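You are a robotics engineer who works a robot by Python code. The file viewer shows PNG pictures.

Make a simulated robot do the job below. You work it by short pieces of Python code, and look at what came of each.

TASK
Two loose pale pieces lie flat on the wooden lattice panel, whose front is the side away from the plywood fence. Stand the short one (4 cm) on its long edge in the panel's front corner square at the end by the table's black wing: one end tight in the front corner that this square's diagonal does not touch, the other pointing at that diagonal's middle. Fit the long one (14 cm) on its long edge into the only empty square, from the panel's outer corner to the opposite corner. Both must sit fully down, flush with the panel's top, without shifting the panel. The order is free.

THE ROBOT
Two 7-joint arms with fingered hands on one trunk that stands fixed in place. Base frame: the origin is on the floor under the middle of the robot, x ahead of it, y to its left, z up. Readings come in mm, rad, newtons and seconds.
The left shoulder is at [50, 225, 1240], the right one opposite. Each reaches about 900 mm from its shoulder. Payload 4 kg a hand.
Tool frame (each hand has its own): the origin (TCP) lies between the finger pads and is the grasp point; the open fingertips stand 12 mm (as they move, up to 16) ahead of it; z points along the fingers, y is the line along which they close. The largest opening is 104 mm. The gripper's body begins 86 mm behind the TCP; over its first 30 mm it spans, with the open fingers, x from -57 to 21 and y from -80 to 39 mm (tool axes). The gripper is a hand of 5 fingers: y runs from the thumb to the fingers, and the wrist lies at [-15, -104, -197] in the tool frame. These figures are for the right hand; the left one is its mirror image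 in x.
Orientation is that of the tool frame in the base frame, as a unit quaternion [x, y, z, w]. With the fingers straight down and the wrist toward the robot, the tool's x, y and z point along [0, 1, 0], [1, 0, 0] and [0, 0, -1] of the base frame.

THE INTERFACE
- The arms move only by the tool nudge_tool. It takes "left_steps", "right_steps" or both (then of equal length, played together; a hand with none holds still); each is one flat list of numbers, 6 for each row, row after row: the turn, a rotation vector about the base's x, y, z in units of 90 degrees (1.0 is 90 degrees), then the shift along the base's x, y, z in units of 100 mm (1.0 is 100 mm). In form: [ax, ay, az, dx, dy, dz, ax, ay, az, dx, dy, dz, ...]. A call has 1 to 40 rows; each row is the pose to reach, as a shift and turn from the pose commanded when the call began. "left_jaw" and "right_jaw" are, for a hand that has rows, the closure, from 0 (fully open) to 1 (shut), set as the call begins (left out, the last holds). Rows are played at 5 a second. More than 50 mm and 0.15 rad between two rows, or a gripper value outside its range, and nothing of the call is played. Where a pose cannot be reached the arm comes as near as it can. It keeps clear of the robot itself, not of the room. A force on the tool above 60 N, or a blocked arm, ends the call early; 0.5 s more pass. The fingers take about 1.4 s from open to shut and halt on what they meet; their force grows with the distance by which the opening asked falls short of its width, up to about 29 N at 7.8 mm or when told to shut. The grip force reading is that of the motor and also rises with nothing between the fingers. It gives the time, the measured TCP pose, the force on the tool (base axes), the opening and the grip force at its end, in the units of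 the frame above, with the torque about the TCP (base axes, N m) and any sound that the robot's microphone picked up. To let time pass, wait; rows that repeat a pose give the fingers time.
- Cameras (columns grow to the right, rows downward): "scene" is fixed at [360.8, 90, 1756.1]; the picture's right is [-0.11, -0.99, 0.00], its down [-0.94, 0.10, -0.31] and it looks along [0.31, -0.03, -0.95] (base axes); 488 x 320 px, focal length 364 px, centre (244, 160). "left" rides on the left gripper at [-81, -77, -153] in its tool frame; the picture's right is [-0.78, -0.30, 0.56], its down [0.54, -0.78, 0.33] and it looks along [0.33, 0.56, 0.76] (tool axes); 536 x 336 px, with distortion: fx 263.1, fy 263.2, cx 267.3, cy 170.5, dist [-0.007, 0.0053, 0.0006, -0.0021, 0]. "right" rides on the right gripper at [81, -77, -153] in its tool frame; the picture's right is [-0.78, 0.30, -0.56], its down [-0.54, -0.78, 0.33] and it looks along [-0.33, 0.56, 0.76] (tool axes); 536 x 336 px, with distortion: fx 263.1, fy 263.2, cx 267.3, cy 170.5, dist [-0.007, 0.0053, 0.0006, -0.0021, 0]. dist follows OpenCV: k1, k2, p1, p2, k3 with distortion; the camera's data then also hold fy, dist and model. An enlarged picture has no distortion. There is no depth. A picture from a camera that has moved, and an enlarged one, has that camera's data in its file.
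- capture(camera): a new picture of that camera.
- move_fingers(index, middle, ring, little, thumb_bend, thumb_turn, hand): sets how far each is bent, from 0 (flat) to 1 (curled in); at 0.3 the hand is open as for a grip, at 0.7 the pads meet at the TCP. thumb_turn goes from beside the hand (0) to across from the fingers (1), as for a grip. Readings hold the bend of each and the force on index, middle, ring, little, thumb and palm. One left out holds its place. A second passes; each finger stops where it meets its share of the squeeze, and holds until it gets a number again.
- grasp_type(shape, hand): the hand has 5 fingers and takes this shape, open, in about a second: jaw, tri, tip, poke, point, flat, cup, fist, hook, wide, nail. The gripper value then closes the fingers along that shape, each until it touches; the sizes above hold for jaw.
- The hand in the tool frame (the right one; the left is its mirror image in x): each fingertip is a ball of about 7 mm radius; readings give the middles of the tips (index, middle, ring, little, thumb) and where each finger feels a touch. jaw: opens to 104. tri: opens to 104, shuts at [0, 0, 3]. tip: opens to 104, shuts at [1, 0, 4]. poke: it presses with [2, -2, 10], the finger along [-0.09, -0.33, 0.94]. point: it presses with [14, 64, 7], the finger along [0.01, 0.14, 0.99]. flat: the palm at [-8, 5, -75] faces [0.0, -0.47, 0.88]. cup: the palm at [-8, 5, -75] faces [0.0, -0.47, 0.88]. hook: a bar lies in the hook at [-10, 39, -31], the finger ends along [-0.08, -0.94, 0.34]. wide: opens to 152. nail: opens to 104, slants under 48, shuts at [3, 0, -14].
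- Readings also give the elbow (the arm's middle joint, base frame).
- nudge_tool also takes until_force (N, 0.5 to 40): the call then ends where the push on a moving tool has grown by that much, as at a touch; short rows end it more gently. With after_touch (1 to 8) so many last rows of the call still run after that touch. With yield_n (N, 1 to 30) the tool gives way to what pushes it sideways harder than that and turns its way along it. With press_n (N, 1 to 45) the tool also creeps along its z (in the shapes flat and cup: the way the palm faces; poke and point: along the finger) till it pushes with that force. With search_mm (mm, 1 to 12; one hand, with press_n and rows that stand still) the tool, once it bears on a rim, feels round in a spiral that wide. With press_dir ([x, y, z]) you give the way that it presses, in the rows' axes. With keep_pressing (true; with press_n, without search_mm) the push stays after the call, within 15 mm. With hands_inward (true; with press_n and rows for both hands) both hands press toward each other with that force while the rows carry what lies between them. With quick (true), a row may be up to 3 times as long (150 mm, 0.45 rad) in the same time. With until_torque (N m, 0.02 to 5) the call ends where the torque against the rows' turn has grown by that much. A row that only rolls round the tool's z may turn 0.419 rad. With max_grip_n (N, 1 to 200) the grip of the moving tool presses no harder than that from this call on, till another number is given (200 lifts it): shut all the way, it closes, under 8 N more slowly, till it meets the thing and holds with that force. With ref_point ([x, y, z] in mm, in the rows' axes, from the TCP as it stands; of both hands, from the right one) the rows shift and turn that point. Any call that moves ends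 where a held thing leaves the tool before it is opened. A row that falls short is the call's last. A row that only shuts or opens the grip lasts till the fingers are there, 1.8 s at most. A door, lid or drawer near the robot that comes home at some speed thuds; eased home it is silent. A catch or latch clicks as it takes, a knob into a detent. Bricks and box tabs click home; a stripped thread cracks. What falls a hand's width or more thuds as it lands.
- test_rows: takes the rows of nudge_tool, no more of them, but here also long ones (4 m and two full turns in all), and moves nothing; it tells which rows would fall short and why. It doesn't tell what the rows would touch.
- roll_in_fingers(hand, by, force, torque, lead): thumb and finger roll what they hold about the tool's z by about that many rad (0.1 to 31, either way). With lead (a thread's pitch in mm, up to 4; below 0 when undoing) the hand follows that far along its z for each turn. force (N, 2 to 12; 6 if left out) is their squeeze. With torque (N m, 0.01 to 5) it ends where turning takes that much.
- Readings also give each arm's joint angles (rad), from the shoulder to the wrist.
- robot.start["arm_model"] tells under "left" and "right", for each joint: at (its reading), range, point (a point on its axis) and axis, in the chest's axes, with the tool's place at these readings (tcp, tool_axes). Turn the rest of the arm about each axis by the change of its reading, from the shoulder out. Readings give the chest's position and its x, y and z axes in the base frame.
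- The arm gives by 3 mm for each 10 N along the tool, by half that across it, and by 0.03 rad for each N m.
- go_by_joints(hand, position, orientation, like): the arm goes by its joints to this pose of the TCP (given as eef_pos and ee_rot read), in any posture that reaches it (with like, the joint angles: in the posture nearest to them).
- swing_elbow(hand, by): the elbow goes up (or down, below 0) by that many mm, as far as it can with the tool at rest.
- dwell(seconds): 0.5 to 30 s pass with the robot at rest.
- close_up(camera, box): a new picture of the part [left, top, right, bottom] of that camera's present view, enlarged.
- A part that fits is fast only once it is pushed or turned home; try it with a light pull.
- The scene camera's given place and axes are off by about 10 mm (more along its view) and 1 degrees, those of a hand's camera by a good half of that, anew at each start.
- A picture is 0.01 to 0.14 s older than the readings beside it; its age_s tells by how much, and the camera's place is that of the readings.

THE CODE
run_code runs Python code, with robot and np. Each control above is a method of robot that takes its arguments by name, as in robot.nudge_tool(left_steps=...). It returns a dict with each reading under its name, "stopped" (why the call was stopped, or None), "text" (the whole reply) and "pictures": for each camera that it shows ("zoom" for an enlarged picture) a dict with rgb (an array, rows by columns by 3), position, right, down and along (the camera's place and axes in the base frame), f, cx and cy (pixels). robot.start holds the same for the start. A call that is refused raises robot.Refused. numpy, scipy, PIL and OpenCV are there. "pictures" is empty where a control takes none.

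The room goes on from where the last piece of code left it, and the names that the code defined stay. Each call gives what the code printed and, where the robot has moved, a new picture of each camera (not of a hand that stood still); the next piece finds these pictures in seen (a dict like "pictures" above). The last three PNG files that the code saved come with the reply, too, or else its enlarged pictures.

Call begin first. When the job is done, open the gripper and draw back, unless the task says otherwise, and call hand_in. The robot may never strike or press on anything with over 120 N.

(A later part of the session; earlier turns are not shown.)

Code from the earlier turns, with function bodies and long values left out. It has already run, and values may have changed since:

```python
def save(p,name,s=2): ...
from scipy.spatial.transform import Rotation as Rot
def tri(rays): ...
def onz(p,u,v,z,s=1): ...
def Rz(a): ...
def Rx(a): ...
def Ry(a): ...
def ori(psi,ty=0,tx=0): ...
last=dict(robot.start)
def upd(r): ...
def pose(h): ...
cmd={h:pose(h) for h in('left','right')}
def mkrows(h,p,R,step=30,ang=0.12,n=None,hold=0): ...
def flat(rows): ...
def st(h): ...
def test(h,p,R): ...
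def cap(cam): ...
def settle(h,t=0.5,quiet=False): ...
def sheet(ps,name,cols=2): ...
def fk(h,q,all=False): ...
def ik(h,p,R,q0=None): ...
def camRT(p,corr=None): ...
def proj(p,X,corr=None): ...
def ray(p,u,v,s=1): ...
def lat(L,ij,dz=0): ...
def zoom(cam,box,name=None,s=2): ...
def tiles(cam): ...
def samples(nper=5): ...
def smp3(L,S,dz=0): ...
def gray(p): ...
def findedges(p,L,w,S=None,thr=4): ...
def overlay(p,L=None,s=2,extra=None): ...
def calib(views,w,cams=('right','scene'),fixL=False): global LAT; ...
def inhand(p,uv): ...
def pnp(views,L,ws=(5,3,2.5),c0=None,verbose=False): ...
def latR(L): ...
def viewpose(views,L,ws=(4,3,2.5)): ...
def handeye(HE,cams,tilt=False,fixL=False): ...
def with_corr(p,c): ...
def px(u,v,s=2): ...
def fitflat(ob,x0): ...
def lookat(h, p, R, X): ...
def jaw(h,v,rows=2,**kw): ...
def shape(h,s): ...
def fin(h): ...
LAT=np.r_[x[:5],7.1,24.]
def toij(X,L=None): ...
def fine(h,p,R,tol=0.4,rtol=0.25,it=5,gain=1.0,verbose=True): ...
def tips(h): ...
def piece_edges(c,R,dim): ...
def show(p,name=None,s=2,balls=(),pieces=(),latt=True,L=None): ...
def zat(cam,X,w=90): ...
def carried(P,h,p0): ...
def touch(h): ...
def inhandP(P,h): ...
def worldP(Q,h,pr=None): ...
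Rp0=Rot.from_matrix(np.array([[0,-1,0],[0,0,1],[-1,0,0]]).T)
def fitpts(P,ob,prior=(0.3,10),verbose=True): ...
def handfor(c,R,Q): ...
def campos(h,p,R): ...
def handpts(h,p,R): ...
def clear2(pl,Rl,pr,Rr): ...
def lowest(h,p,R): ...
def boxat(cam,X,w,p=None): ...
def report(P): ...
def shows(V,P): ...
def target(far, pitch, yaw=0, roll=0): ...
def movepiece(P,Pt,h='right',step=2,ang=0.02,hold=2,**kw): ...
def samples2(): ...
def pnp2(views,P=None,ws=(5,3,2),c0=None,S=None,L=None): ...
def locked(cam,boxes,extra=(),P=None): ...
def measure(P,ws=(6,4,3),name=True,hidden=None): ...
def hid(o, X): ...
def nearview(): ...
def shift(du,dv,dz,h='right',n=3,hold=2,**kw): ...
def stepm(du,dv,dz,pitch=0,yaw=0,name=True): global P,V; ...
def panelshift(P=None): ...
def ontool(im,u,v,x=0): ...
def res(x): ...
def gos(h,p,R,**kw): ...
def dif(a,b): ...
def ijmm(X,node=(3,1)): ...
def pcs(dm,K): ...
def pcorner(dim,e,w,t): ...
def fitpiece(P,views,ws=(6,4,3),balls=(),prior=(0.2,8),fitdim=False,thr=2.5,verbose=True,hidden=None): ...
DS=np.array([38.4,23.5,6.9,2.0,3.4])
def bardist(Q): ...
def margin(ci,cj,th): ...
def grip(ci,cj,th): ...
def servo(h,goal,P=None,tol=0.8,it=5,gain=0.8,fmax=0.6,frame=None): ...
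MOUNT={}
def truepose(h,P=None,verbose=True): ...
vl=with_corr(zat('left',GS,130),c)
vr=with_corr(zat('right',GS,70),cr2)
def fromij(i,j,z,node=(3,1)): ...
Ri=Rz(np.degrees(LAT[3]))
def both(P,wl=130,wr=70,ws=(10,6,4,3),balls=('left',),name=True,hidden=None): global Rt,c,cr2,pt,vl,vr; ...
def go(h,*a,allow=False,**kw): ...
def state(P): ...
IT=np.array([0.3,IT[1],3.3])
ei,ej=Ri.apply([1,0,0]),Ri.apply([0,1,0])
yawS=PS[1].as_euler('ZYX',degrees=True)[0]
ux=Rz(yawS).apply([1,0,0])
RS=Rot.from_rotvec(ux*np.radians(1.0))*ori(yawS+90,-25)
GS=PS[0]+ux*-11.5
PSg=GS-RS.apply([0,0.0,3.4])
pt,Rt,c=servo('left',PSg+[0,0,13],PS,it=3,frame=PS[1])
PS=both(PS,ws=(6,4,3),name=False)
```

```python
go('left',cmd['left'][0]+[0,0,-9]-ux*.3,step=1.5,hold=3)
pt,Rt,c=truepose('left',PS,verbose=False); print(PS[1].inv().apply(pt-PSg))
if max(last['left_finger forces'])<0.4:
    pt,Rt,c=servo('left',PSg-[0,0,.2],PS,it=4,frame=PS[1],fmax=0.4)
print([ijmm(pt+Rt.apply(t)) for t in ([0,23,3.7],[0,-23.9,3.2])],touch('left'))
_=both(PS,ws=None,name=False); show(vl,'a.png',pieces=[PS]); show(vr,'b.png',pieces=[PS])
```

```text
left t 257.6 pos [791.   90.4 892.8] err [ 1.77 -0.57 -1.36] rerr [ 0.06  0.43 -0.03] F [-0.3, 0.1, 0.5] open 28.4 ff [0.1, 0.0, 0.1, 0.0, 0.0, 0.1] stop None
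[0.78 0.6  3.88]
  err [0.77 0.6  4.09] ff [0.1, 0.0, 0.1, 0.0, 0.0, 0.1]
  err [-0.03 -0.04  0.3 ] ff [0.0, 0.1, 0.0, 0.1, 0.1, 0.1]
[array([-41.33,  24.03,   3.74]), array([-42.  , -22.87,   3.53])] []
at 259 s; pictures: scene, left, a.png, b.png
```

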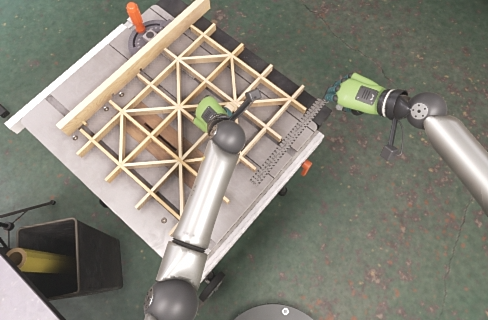

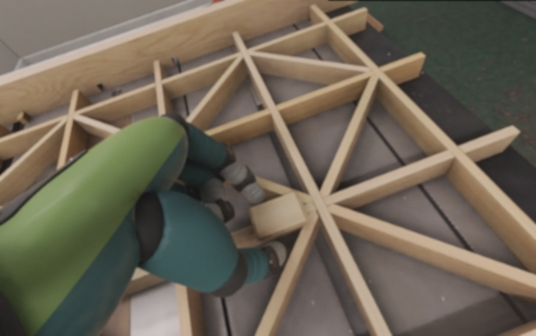

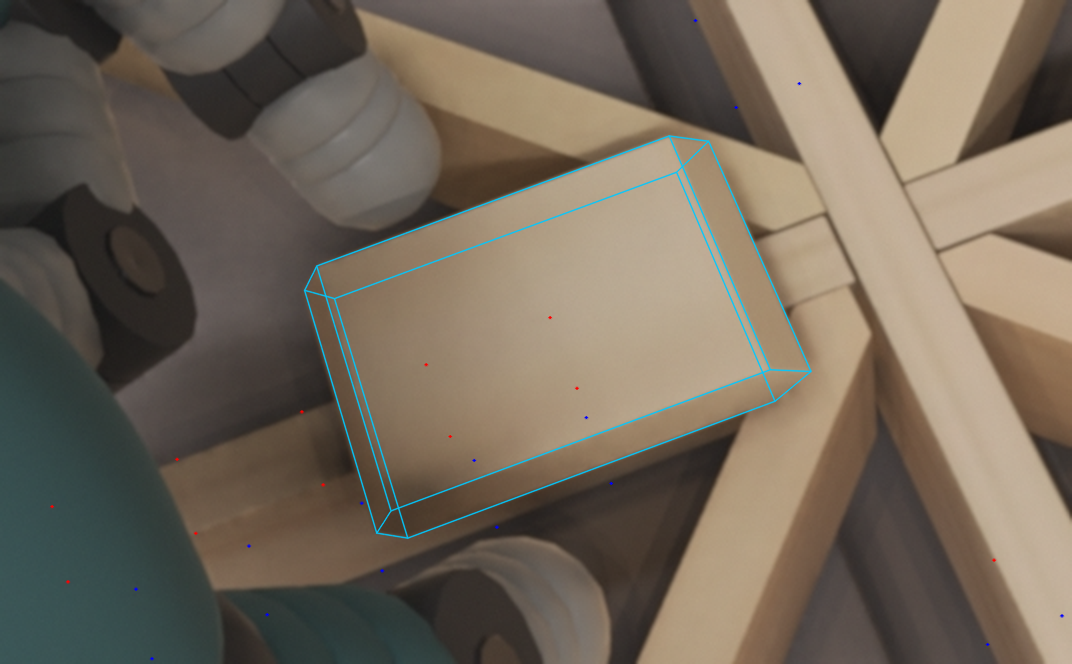

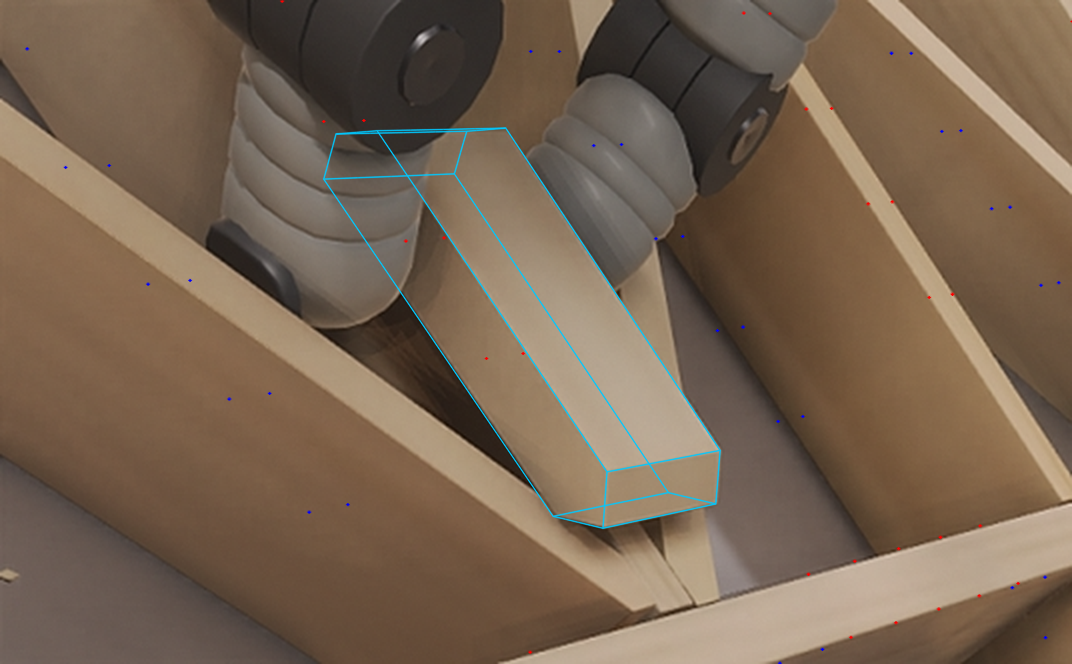

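```python
jaw('left',1.0,rows=8,max_grip_n=6); st('left'); fin('left'); print(touch('left'))
go('left',cmd['left'][0]+[0,0,4],n=4,hold=3); fin('left'); print(touch('left'))
P4=both((PS[0]+[0,0,4],PS[1],DS),name=False); state(P4)
def rel(P): return [P[1].inv().apply(pt+Rt.apply(t)-P[0]).round(1) for t in ([0,16.3,4.0],[0,-17.6,2.9])]
print(rel(P4)); a1=zoom('left',[220,170,340,270])
settle('left',4.0); fin('left'); a2=zoom('left',[220,170,340,270])
P4=both(P4,ws=(6,4,3)); state(P4); print(rel(P4)); sheet([a2,dif(a1,a2)],'c.png')
```

```text
left t 261.2 pos [790.2  90.3 890. ] err [ 1.75 -0.81 -0.89] rerr [ 0.06  0.43 -0.03] F [0.2, 1.0, 0.3] open 15.0 ff [7.1, 0.1, 0.0, 0.0, 6.9, 0.0] stop None
tip open 15.0 bend [0.61, 1.0, 1.0, 1.0, 0.64, 1.0] tips [[-0.9, 16.4, 5.7], [9.5, -2.9, -59.2], [24.8, -5.1, -65.2], [37.4, -6.4, -69.8], [-0.3, -16.3, 2.5]] f [7.1, 0.1, 0.0, 0.0, 6.9, 0.0] 6.6
['left_touch: [[-0.6, 11.8, 3.9], -, -, -, [-0.3, -11.5, 3.3]]']
left t 262.7 pos [790.6  89.3 894.4] err [ 2.15 -1.81 -0.49] rerr [0.05 0.47 0.12] F [0.4, -0.6, 0.3] open 15.0 ff [6.9, 0.0, 0.0, 0.0, 6.9, 0.0] stop None
tip open 15.0 bend [0.61, 1.0, 1.0, 1.0, 0.64, 1.0] tips [[-0.9, 16.4, 5.7], [9.5, -2.9, -59.2], [24.8, -5.1, -65.2], [37.0, -5.3, -70.1], [-0.3, -16.3, 2.5]] f [6.9, 0.0, 0.0, 0.0, 6.9, 0.0] 6.1
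['left_touch: [[-0.3, 11.1, 3.4], -, -, -, [0.2, -10.6, 4.4]]']
fit n 161 med 0.18 d [ 0.35 -0.26  0.99] rot [ 0.01 -0.1  -1.49] dim [38.4 23.5  6.9  2.   3.4]
ij [-29.84   0.55   8.67] yaw/pitch/roll [-1.87  0.16  0.1 ] margin 7.2 grip (np.float64(10.458025663424065), np.float64(-12.0))
[array([-11.7,  16.1,  -0.7]), array([-11.4, -17.8,  -0.1])]
left t 266.7 pos [790.5  89.3 894.3] err [ 2.05 -1.81 -0.59] rerr [ 0.06  0.43 -0.03] F [0.0, -0.4, 0.6] open 15.0 ff [7.0, 0.0, 0.1, 0.1, 6.9, 0.0] stop None
tip open 15.0 bend [0.61, 1.0, 1.0, 1.0, 0.64, 1.0] tips [[-0.9, 16.4, 5.7], [9.5, -2.9, -59.2], [24.8, -5.1, -65.2], [37.0, -5.3, -70.1], [-0.3, -16.3, 2.5]] f [7.0, 0.0, 0.1, 0.1, 6.9, 0.0] 5.9
fit n 161 med 0.17 d [ 0.01 -0.07 -0.07] rot [-0.01  0.06  0.01] dim [38.4 23.5  6.9  2.   3.4]
ij [-29.84   0.48   8.59] yaw/pitch/roll [-1.86  0.21  0.1 ] margin 7.2 grip (np.float64(10.507231134189789), np.float64(-12.0))
[array([-11.7,  16.1,  -0.7]), array([-11.3, -17.8,  -0.1])]
at 267 s; pictures: scene, left, a.png, b.png, c.png
```

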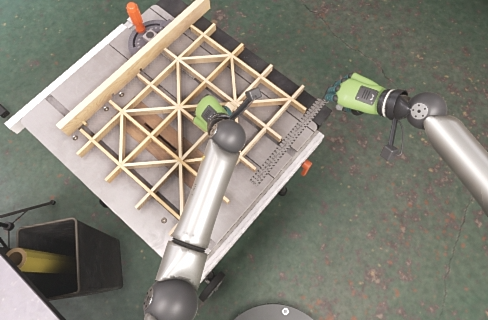

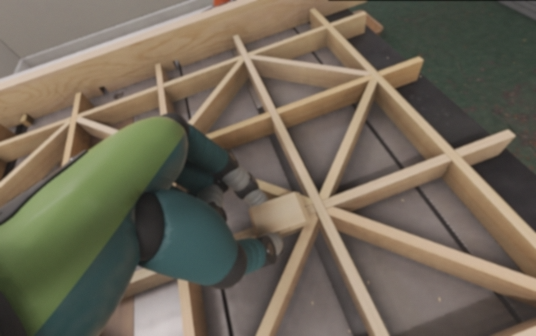

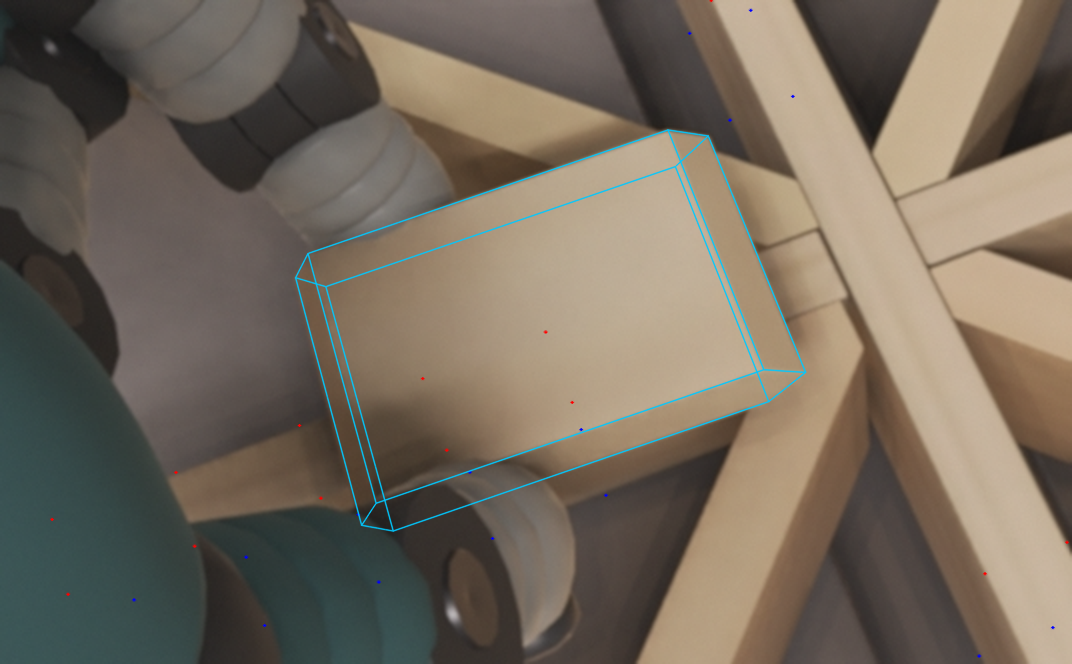

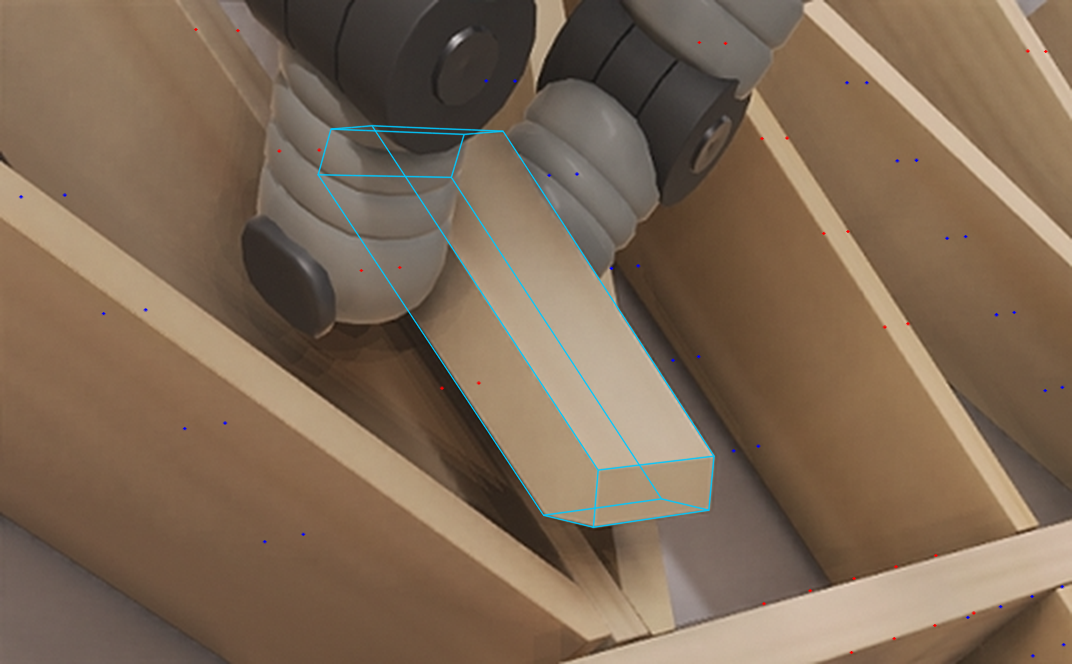

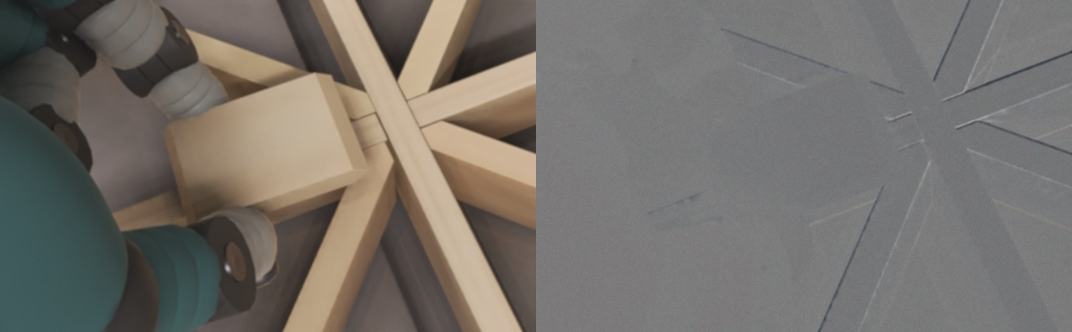

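```python
QA=(Rt.inv().apply(P4[0]-pt),Rt.inv()*P4[1],DS); print(QA[0],QA[1].as_matrix())
def pictcp(v):
    h=v.get('cam0',v['cam']); Mn,on=camRT(v,np.zeros(6)); R=Rot.from_matrix(Mn)*MOUNT[h][1].inv(); return on-R.apply(MOUNT[h][0]),R
def chk(h,Q,ws=(8,5,3),w=120):
    v=zat(h,worldP(Q,h)[0],w); pr=pictcp(v); P=worldP(Q,h,pr); P2=fitpiece(P,[v],ws=ws,balls=[h],thr=1.5,prior=(.05,1.))
    return show(v,pieces=[P],s=1,latt=False)
ims_=[]
go('left',cmd['left'][0]+[0,0,35],step=5); ims_.append(chk('left',QA))
gos('right',[560,-220,1080],ori(10,0,0),jaw=0.76,quiet=True)
gos('left',[690,70,960],ori(25,-25),step=12,ang=.07); ims_.append(chk('left',QA))
gos('left',[570,100,1000],Ry(-25)*ori(0,-25),step=12,ang=.07); ims_.append(chk('left',QA)); fin('left')
sheet(ims_,'a.png')
```

```text
[-10.61  -0.06   7.95] [[-0.91 -0.02 -0.42]
 [-0.02  1.    0.01]
 [ 0.42  0.02 -0.91]]
left t 268.4 pos [789.   90.8 929.2] err [ 0.55 -0.31 -0.69] rerr [0.05 0.19 0.11] F [0.7, 0.2, 0.1] open 15.4 ff [7.2, 0.0, 0.0, 0.0, 7.1, 0.1] stop None
fit n 85 med 0.13 d [0.14 0.42 0.07] rot [-0.78 -0.16  2.52] dim [38.4 23.5  6.9  2.   3.4]
left t 273.0 pos [691.4  69.2 958.7] err [ 1.4 -0.8 -1.3] rerr [0.39 0.   0.29] F [-0.7, 0.8, -0.9] open 13.5 ff [6.8, 0.0, 0.0, 0.0, 6.8, 0.0] stop None
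fit n 85 med 0.08 d [-0.17 -0.84 -0.74] rot [ 2.02  0.73 -0.83] dim [38.4 23.5  6.9  2.   3.4]
left t 275.7 pos [ 572.3   99.2 1000.7] err [ 2.3 -0.8  0.7] rerr [-0.1  -0.11 -0.06] F [-0.2, 0.1, -0.6] open 13.7 ff [7.0, 0.0, 0.1, 0.0, 6.9, 0.0] stop None
fit n 95 med 0.09 d [-0.14 -0.1  -0.82] rot [1.1  0.59 1.03] dim [38.4 23.5  6.9  2.   3.4]
tip open 13.7 bend [0.62, 1.0, 1.0, 1.0, 0.65, 1.0] tips [[0.2, 16.5, 4.0], [9.5, -2.9, -59.2], [25.5, -3.9, -64.8], [37.0, -5.3, -70.1], [0.6, -17.0, 3.8]] f [7.0, 0.0, 0.1, 0.0, 6.9, 0.0] 5.8
at 276 s; pictures: scene, right, left, a.png
```

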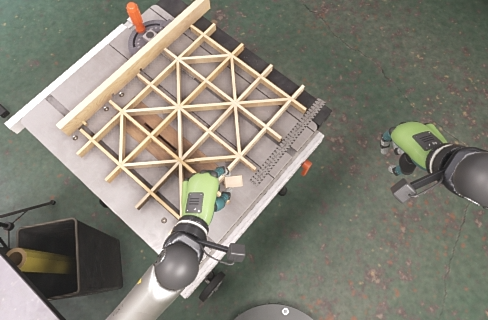

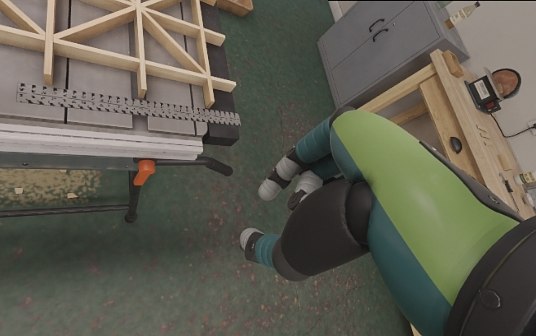

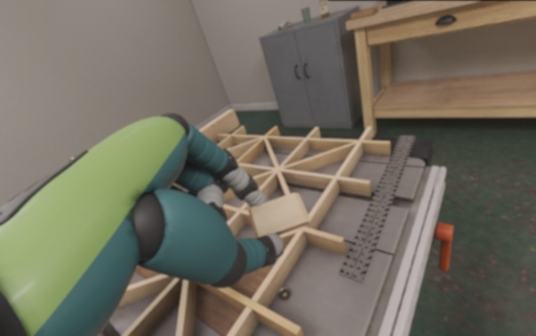

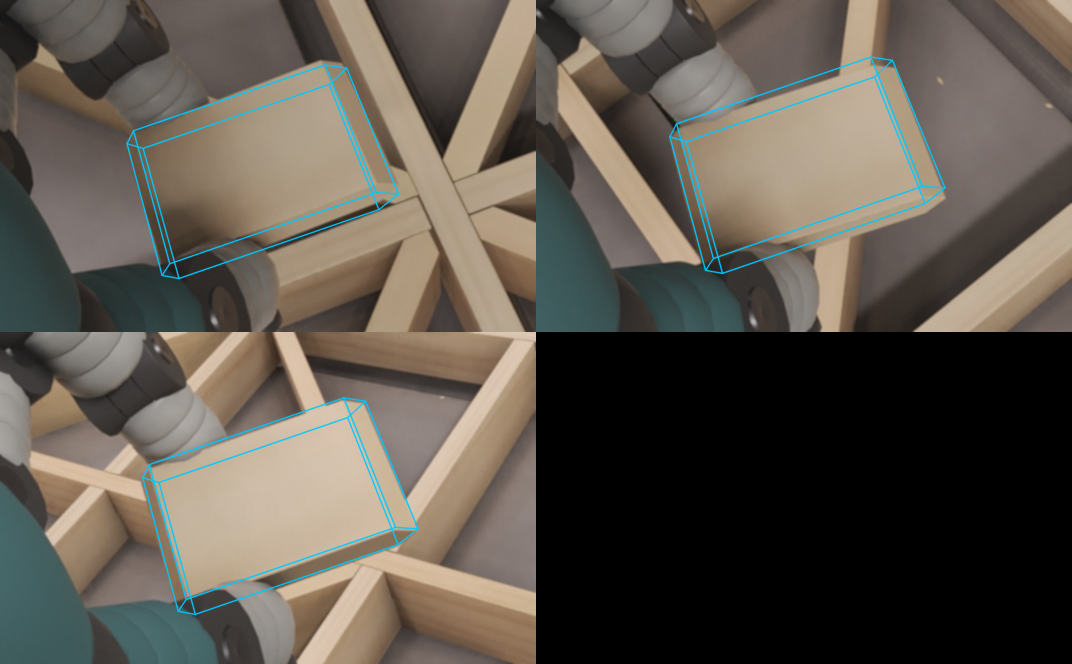

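```python
beta=10; C=np.array([545,70,1040.])
Rp=Ry(beta)*Rp0; RAh=Rp*QA[1].inv(); PAh=C-RAh.apply(QA[0])
gos('left',PAh+[10,10,0],Ry(25)*RAh,step=12,ang=.08); print(last['left_elbow'],last['left_joint angles'])
gos('left',PAh,RAh,step=12,ang=.08,hold=2); print(last['left_elbow'],last['left_joint angles']); fin('left'); print(lowest('left',*pose('left')))
i1=chk('left',QA)
v=cap('left'); PW=worldP(QA,'left',pictcp(v))
RB=PW[1]*Rp0.inv()*ori(0,12)
GB=PW[0]+PW[1].apply([8.5,3,0]); up=PW[1].apply([0,1,0]); PB=GB-RB.apply([0,-0.4,3.8])
gos('right',PB+up*70+[0,-40,0],RB,quiet=True)
gos('right',PB+up*28,RB,step=10,hold=2); settle('right'); fin('right')
vl=zat('left',PW[0]+up*10,170); vr=zat('right',PW[0],140)
show(vl,'a.png',pieces=[PW],latt=False,balls=['left','right']);show(vr,'b.png',pieces=[PW],latt=False,balls=['left','right'])
```

```text
left t 277.5 pos [ 552.    92.1 1039.6] err [-0.25 -0.87 -0.61] rerr [0.04 0.05 0.06] F [0.4, -0.4, -0.1] open 13.8 ff [6.9, 0.1, 0.0, 0.1, 6.9, 0.0] stop None
[110.1, 381.4, 931.4] [0.14, 0.49, -0.487, 2.152, -0.384, -0.49, 1.087]
left t 279.4 pos [ 543.1   83.9 1040.3] err [0.85 0.93 0.09] rerr [-0.29 -0.12  0.47] F [0.2, -0.2, 0.0] open 13.8 ff [7.0, 0.1, 0.0, 0.1, 7.2, 0.0] stop None
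[35.5, 217.7, 889.9] [-0.099, -0.014, -0.138, 1.946, -0.744, 0.321, 0.913]
tip open 13.8 bend [0.62, 1.0, 1.0, 1.0, 0.65, 1.0] tips [[0.2, 16.5, 4.0], [9.5, -2.9, -59.2], [25.5, -3.9, -64.8], [37.0, -5.3, -70.1], [0.8, -17.1, 3.7]] f [7.0, 0.1, 0.0, 0.1, 7.2, 0.0] 6.4
907.5250595880171
fit n 82 med 0.14 d [-0.49 -0.15 -0.76] rot [ 0.63  1.03 -0.46] dim [38.4 23.5  6.9  2.   3.4]
right t 283.3 pos [ 552.3   62.1 1074.4] err [0.69 1.22 0.44] rerr [-0.07  0.27  0.05] F [0.3, -0.1, -0.2] open 25.2 ff [0.0, 0.0, 0.1, 0.0, 0.1, 0.1] stop None
right t 283.8 pos [ 552.2   61.9 1074.4] err [0.59 1.02 0.44] rerr [-0.06  0.26  0.21] F [-0.2, 0.2, 0.3] open 25.2 ff [0.1, 0.0, 0.1, 0.0, 0.1, 0.0] stop None
tip open 25.2 bend [0.6, 0.93, 0.95, 0.96, 0.61, 1.0] tips [[-0.4, 18.7, 4.2], [-9.1, -3.7, -46.9], [-24.4, -7.0, -54.8], [-36.0, -8.2, -62.3], [-0.8, -19.9, 3.6]] f [0.1, 0.0, 0.1, 0.0, 0.1, 0.0] 0.0
at 284 s; pictures: scene, right, left, a.png, b.png
```

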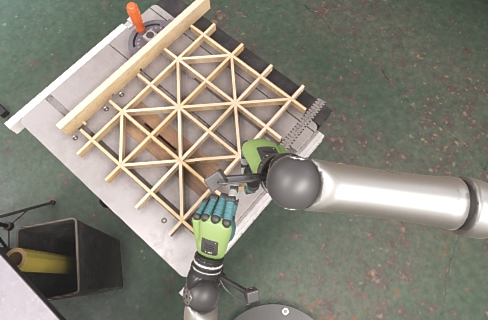

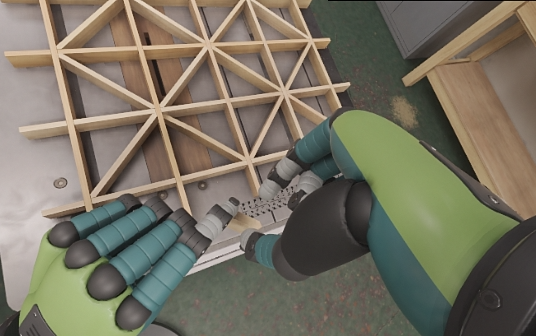

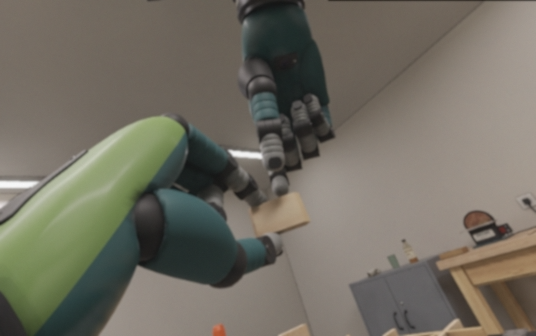

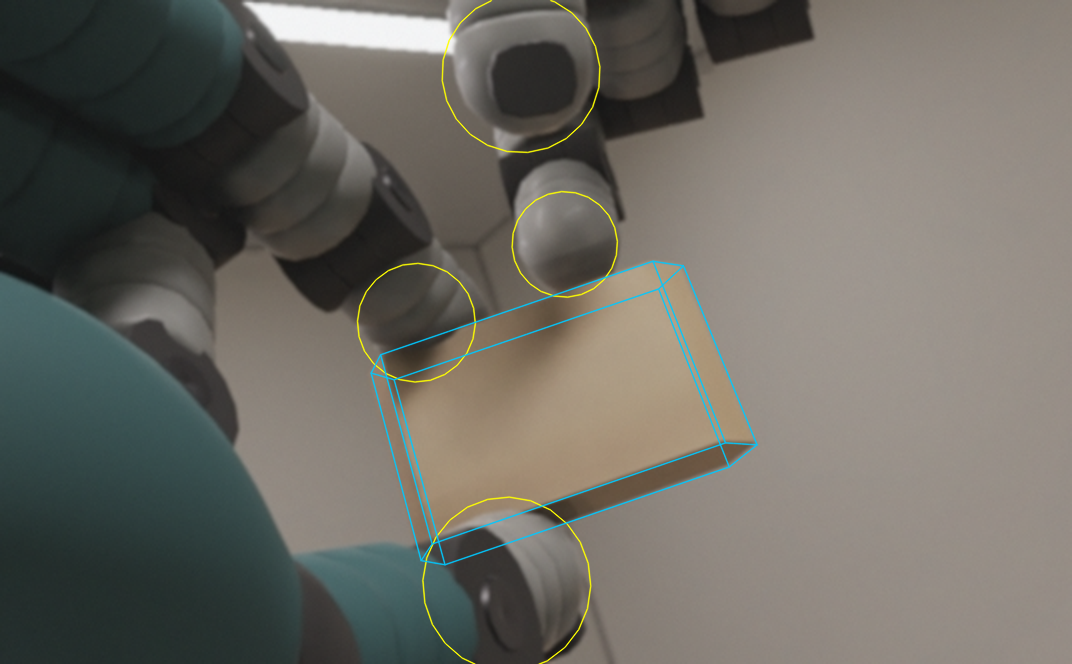

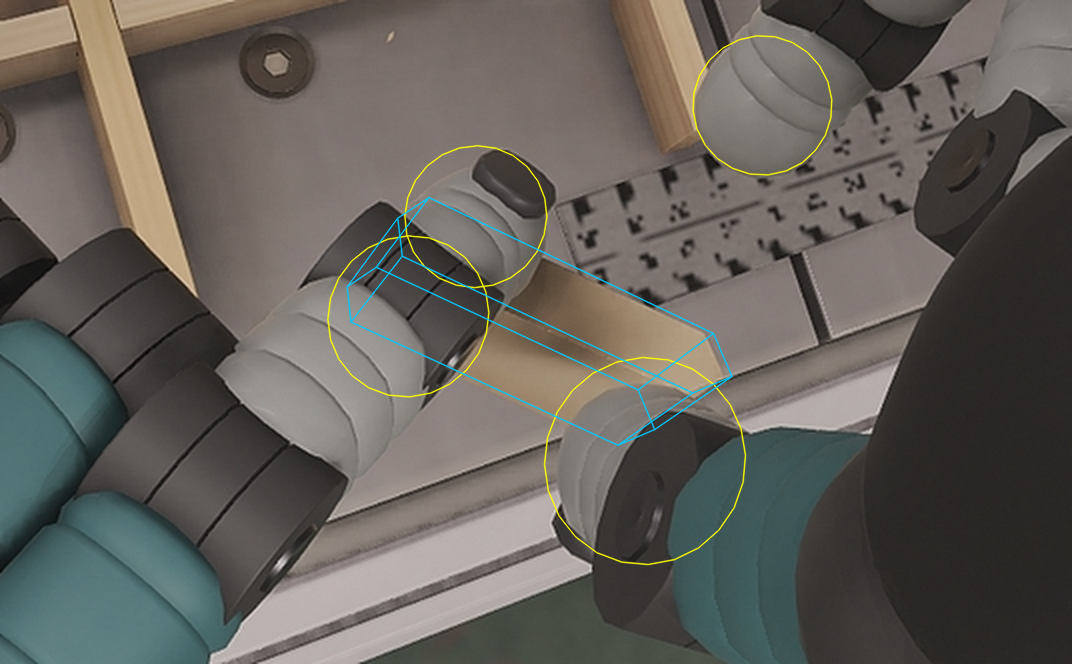

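```python
go('right',PB+up*12+PW[1].apply([-1,0,0]),RB,step=3,hold=1)
assert max(last['right_finger forces'])<0.5
go('right',PB+PW[1].apply([-1,-1,0]),RB,step=2,hold=3); settle('right'); fin('left')
vl=zat('left',PW[0]+up*5,150); vr=zat('right',PW[0],140)
Pl=worldP(QA,'left',pictcp(vl)); Pl=fitpiece(Pl,[vl],ws=(8,5,3),balls=['left','right'],thr=1.5,prior=(.05,1.))
pr_,Rr_=pictcp(vr); print([Pl[1].inv().apply(pr_+Rr_.apply(t)-Pl[0]).round(1) for t in np.array(last['right_fingertips'])[[0,4]]])
show(vl,'a.png',pieces=[Pl],latt=False,balls=['right']);show(vr,'b.png',pieces=[Pl],latt=False,balls=['left','right'])
```

```text
right t 285.3 pos [ 547.2   61.6 1059.3] err [-1.65 -0.19  1.1 ] rerr [-0.07  0.27  0.05] F [-0.3, 0.1, 0.4] open 25.2 ff [0.1, 0.0, 0.1, 0.0, 0.1, 0.1] stop None
right t 287.4 pos [ 546.9   62.6 1045.2] err [ 0.28  0.88 -0.19] rerr [-0.07  0.27  0.05] F [0.2, 0.4, 0.5] open 25.2 ff [0.1, 0.0, 0.0, 0.1, 0.0, 0.1] stop None
right t 287.9 pos [ 546.9   62.6 1045.4] err [0.28 0.88 0.01] rerr [-0.07  0.27  0.05] F [-0.7, -0.5, -0.1] open 25.2 ff [0.0, 0.0, 0.0, 0.0, 0.0, 0.0] stop None
tip open 14.3 bend [0.62, 1.0, 1.0, 1.0, 0.65, 1.0] tips [[0.2, 16.5, 4.0], [9.5, -2.9, -59.2], [25.5, -3.9, -64.8], [37.0, -5.3, -70.1], [1.2, -16.2, 2.8]] f [7.2, 0.1, 0.0, 0.1, 7.3, 0.0] 6.2
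fit n 58 med 0.22 d [-0.71 -0.4  -0.  ] rot [ 0.26 -0.33 -1.06] dim [38.4 23.5  6.9  2.   3.4]
[array([  6.7,   1. , -20.7]), array([ 7.5,  1.8, 17.9])]
at 288 s; pictures: scene, right, a.png, b.png
```

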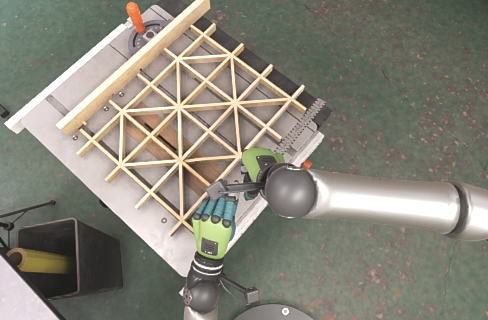

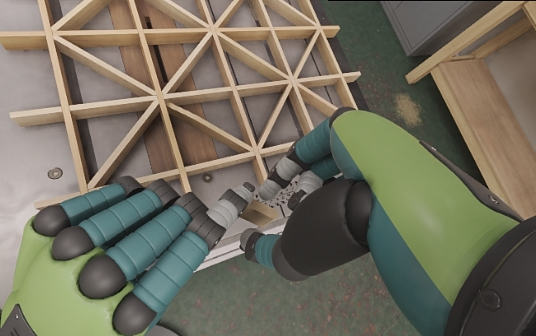

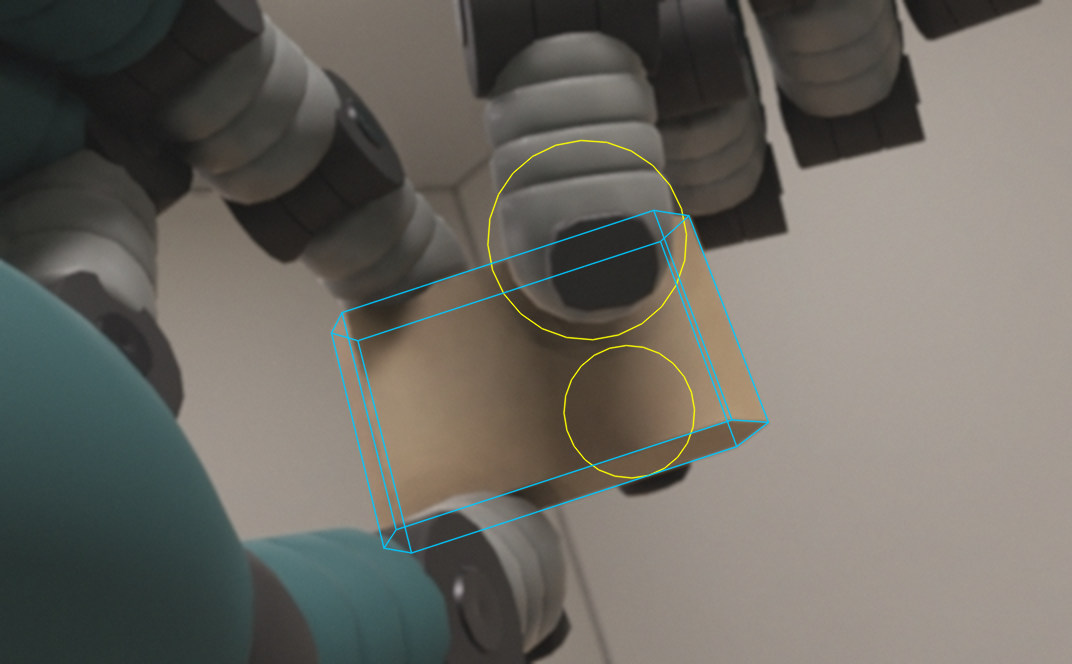

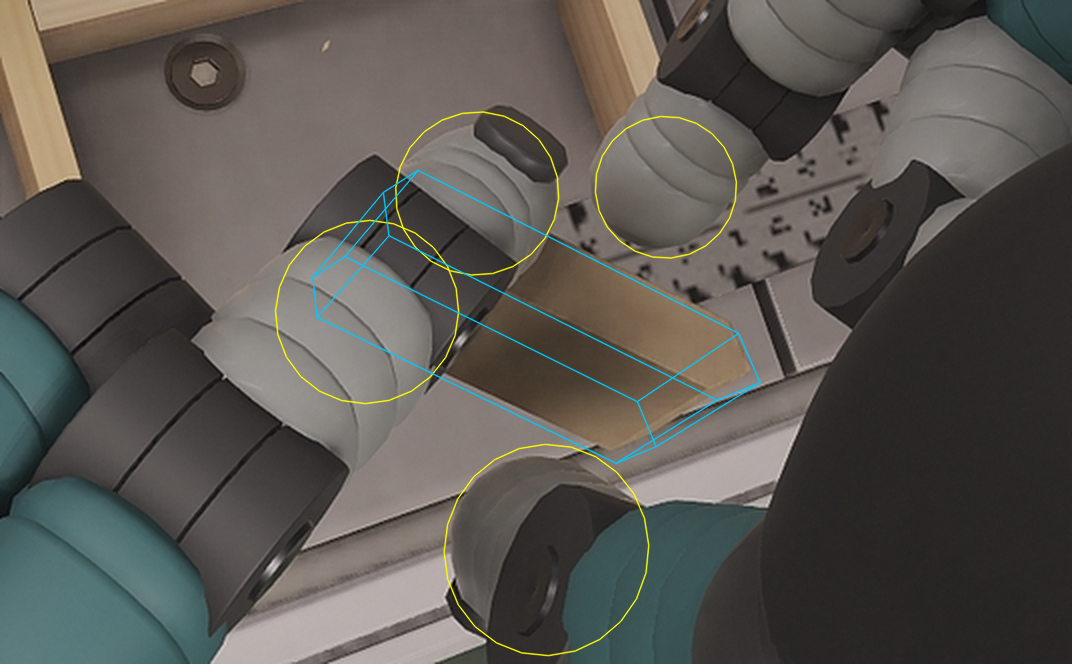

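```python
go('right',cmd['right'][0]+up*1.5,n=2,hold=2)
jaw('right',1.0,rows=8,max_grip_n=6); st('right'); fin('right'); st('left'); print(touch('right'),touch('left'))
vl=zat('left',PW[0]+up*5,150); vr=zat('right',PW[0],140)
show(vl,'a.png',pieces=[Pl],latt=False,balls=['right']);show(vr,'b.png',pieces=[Pl],latt=False)
```

```text
right t 288.8 pos [ 546.6   62.5 1046.3] err [-0.28  0.77 -0.57] rerr [-0.07  0.27  0.05] F [-0.2, 0.3, -0.6] open 25.2 ff [0.0, 0.0, 0.0, 0.1, 0.0, 0.0] stop None
right t 291.6 pos [ 546.7   62.5 1046.3] err [-0.18  0.77 -0.57] rerr [-0.07  0.27  0.05] F [0.5, 0.1, 0.0] open 2.4 ff [5.8, 0.0, 0.1, 0.0, 5.5, 0.0] stop None
tip open 2.4 bend [0.68, 1.0, 1.0, 1.0, 0.68, 1.0] tips [[0.7, 8.4, 4.4], [-8.6, -1.8, -59.1], [-25.9, -4.7, -65.5], [-36.5, -4.5, -71.3], [-0.7, -10.4, 2.8]] f [5.8, 0.0, 0.1, 0.0, 5.5, 0.0] 5.9
left t 291.6 pos [ 543.1   83.8 1040.5] err [0.85 0.83 0.29] rerr [-0.27 -0.3   0.43] F [-1.1, 0.4, -0.3] open 14.5 ff [7.1, 0.1, 0.1, 0.1, 7.4, 0.0] stop None
['right_touch: [[1.2, 2.9, 3.7], -, -, -, [0.0, -2.9, 2.4]]'] ['left_touch: [[-0.1, 11.6, 4.0], -, -, -, [-0.1, -11.7, 4.2]]']
at 292 s; pictures: scene, right, a.png, b.png
```

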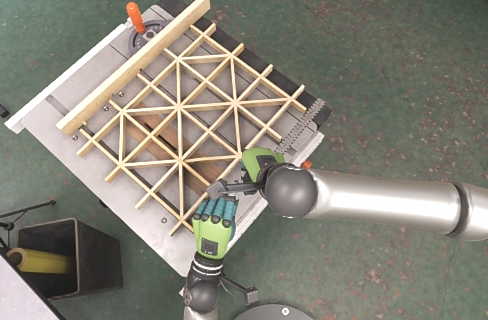

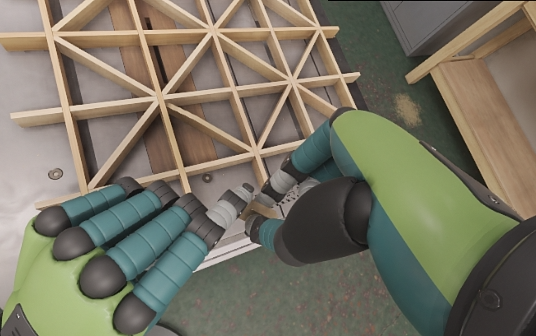

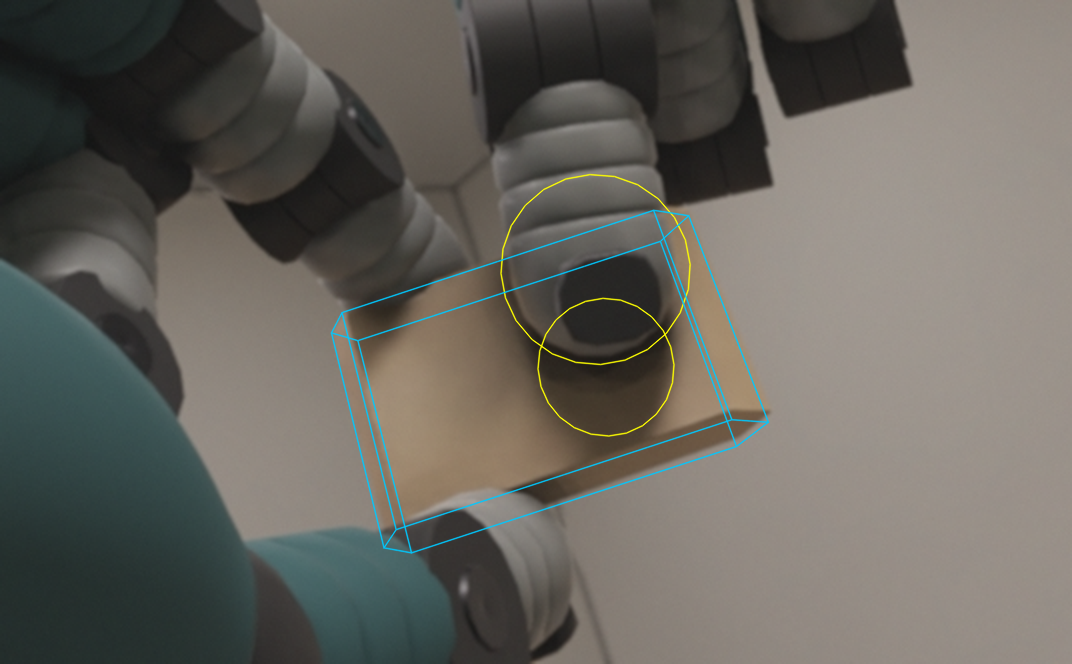

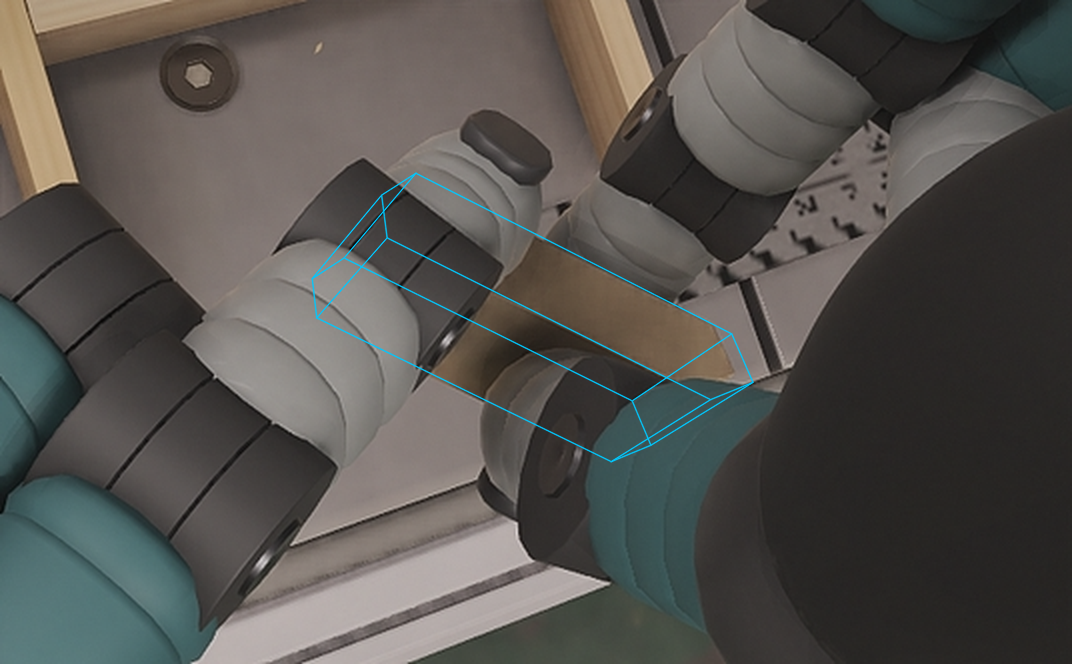

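```python
jaw('left',0.66,rows=5); fin('left'); fin('right'); print(touch('right'))
pl,Rl=cmd['left']
go('left',pl+Rl.apply([4,0,-12]),step=3,hold=1); fin('right')
go('left',pl+Rl.apply([10,0,-45]),step=6,hold=2); settle('left',quiet=True); fin('right')
vl=zat('left',PW[0]+up*5,130); vr=zat('right',PW[0],140)
P5=fitpiece(Pl,[vl,vr],ws=(14,9,6,4,3),balls=['left','right'],thr=1.5)
pr_,Rr_=pictcp(vr); QB=(Rr_.inv().apply(P5[0]-pr_),Rr_.inv()*P5[1],DS); print(QB[0],QB[1].as_matrix())
show(vl,'a.png',pieces=[P5],latt=False);show(vr,'b.png',pieces=[P5],latt=False)
```

```text
tip open 37.5 bend [0.56, 0.93, 0.95, 0.96, 0.55, 1.0] tips [[-0.1, 24.9, 4.1], [8.0, -4.6, -48.5], [25.1, -7.4, -55.4], [35.9, -8.4, -61.8], [-0.2, -26.0, 2.8]] f [0.1, 0.0, 0.1, 0.0, 0.0, 0.0] 0.1
tip open 2.4 bend [0.68, 1.0, 1.0, 1.0, 0.68, 1.0] tips [[0.7, 8.4, 4.4], [-8.6, -1.8, -59.1], [-24.8, -4.3, -66.4], [-36.5, -4.5, -71.3], [-0.7, -10.4, 2.8]] f [5.5, 0.1, 0.0, 0.0, 5.5, 0.1] 6.0
['right_touch: [[1.6, 2.5, 3.7], -, -, -, [1.2, -3.4, 2.6]]']
left t 294.9 pos [ 533.2   92.2 1040.9] err [ 0.06  0.56 -0.6 ] rerr [-0.22 -0.26  0.24] F [0.5, 0.4, -0.6] open 37.5 ff [0.0, 0.1, 0.1, 0.0, 0.0, 0.1] stop None
tip open 2.4 bend [0.68, 1.0, 1.0, 1.0, 0.68, 1.0] tips [[0.7, 8.4, 4.4], [-8.6, -1.8, -59.1], [-24.8, -4.3, -66.4], [-36.5, -4.5, -71.3], [-0.7, -10.4, 2.8]] f [5.5, 0.0, 0.0, 0.1, 5.5, 0.0] 6.3
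left t 296.8 pos [ 507.2  110.3 1047. ] err [ 1.19 -0.66  1.5 ] rerr [-0.32 -0.23  0.36] F [-0.1, 0.3, -0.1] open 37.5 ff [0.0, 0.0, 0.1, 0.1, 0.1, 0.0] stop None
tip open 1.6 bend [0.68, 1.0, 1.0, 1.0, 0.69, 1.0] tips [[0.7, 8.4, 4.4], [-8.6, -1.8, -59.1], [-24.8, -4.3, -66.4], [-36.5, -4.5, -71.3], [-0.7, -10.4, 2.8]] f [5.2, 0.1, 0.0, 0.1, 5.3, 0.0] 6.2
fit n 154 med 0.28 d [-1.53  1.34  1.68] rot [0.4  4.23 1.7 ] dim [38.4 23.5  6.9  2.   3.4]
[ 7.12 -3.53  5.98] [[-0.97  0.22 -0.07]
 [ 0.06 -0.02 -1.  ]
 [-0.22 -0.98  0.  ]]
at 297 s; pictures: scene, left, a.png, b.png
```

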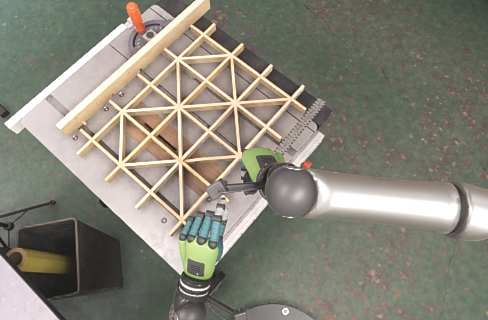

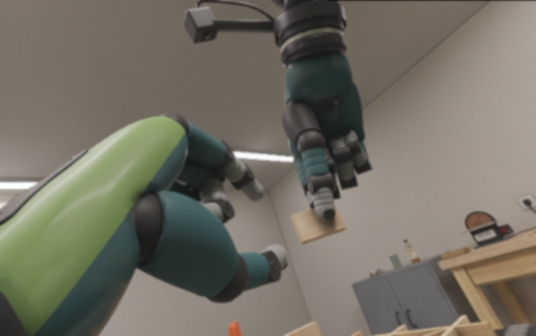

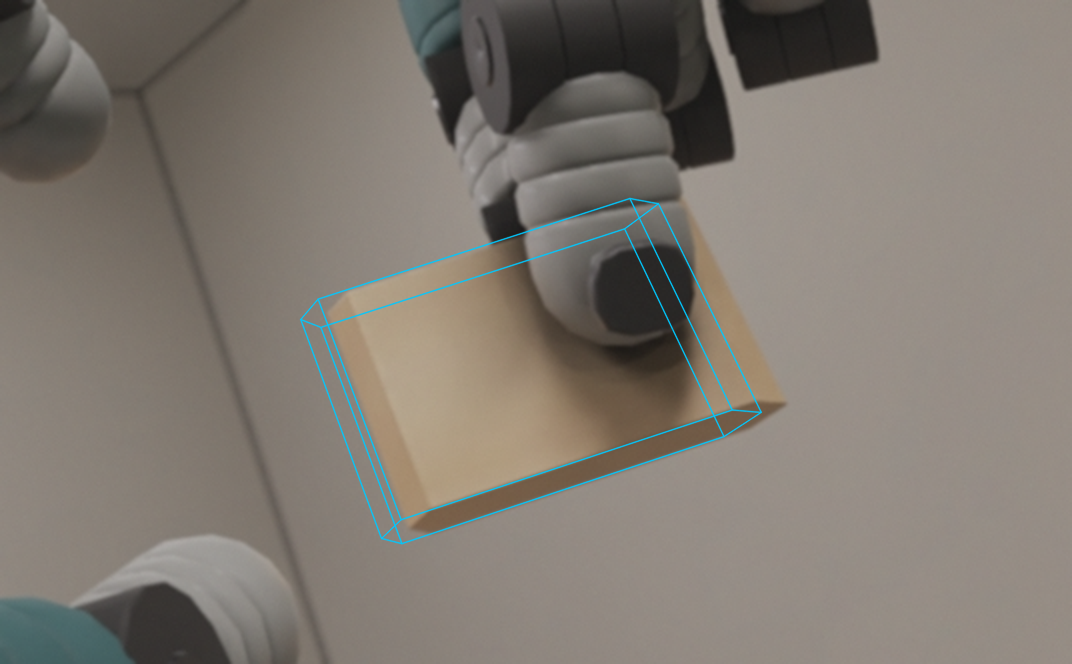

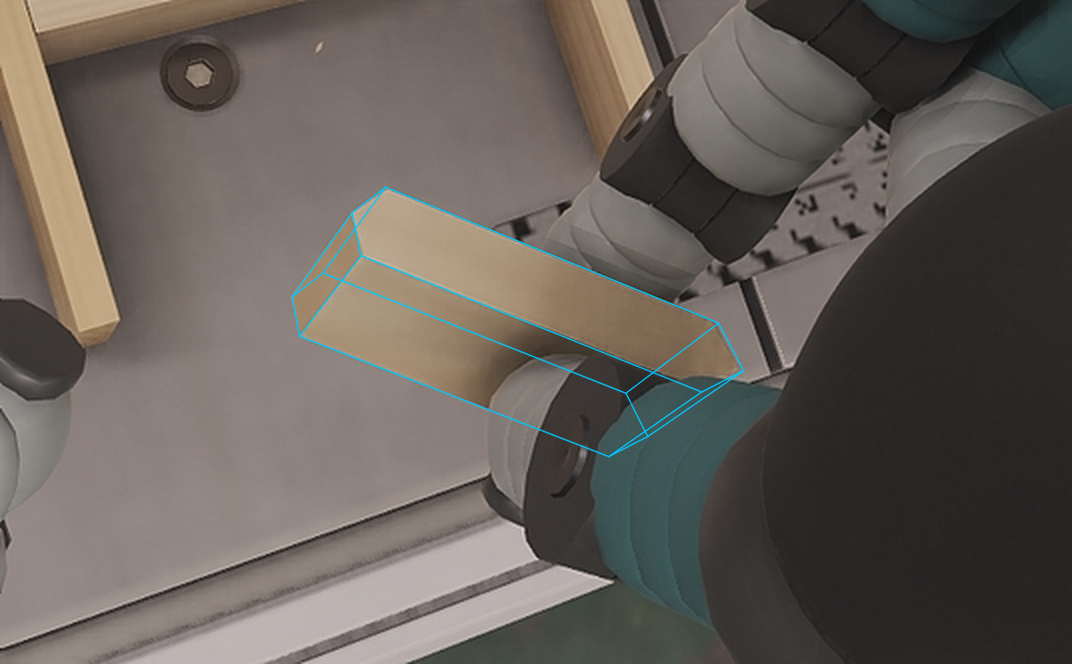

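```python
pl,Rl=cmd['left']
gos('left',[480,210,1060],Ry(20)*Rl,quiet=True); print(last['left_joint angles'])
gos('left',[490,290,1050],Ry(55)*Rl,quiet=True); print(last['left_joint angles'])
gos('left',[520,300,1020],ori(-20,0,-5),quiet=True); print(last['left_joint angles'])
ZT=LAT[2]-23.5
for uv in((190,277),(255,205),(318,135),(186,295)):
    X=onz(dict(robot.start['pictures']['scene'],cam='scene'),*uv,ZT); print(X,toij(X))
SP=lat(LAT,(0.9,-0.92),[-23.5+11.75])[0]; print(SP)
for psi in(-30,-45):
    Rst=Rz(psi)*Rp0; p,R=handfor(SP,Rst,QB); RL_=ori(psi,40); pL_=SP+Rst.apply([-12,6,0])-RL_.apply([0,0,3.5])
    print(psi,test('right',p,R).split('\n')[0],ik('right',p,R),'|',test('left',pL_,RL_).split('\n')[0],ik('left',pL_,RL_),lowest('left',pL_,RL_))
```

```text
[-0.295, 0.696, -0.049, 2.325, -0.433, -0.19, 1.297]
[-0.618, 1.508, 0.358, 2.276, 0.463, -0.403, 1.433]
[-0.628, 2.208, 0.225, 2.054, 1.068, -0.298, 1.005]
[391.56 209.73 859.71] [ -0.79  -0.95 -23.5 ]
[543.94  38.76 859.71] [  1.37  -1.01 -23.5 ]
[ 712.2  -149.44  859.71] [  3.74  -1.07 -23.5 ]
[353.22 221.3  859.71] [ -1.12  -1.14 -23.5 ]
[516.84  81.23 871.46]
-30 every row is in reach (array([ 1.25,  0.11, -1.72,  1.63,  0.61, -1.63,  2.27]), np.float64(6.915706979057985e-05)) | left hand would fall short: row 5, 6, 7 (row 5: joint 1, 2 at its end (1 is at the shoulder); short by 35.0 mm and 0.105 rad; another posture of the arm reaches the last pose) (array([-1.1 ,  2.52,  0.61,  2.19,  0.39, -0.79,  1.37]), np.float64(122.94550623275659)) 867.0726215600938
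-45 every row is in reach (array([ 1.27,  0.02, -1.74,  1.54,  0.71, -1.75,  2.49]), np.float64(4.5307478032630785e-05)) | left hand would fall short: row 5, 6, 7 (row 5: joint 1, 2 at its end (1 is at the shoulder); short by 25.0 mm and 0.07 rad; another posture of the arm reaches the last pose) (array([-1.1 ,  2.52,  0.57,  2.18,  0.2 , -0.68,  1.32]), np.float64(106.54015725354596)) 867.0726215600938
at 302 s; pictures: scene, left
```

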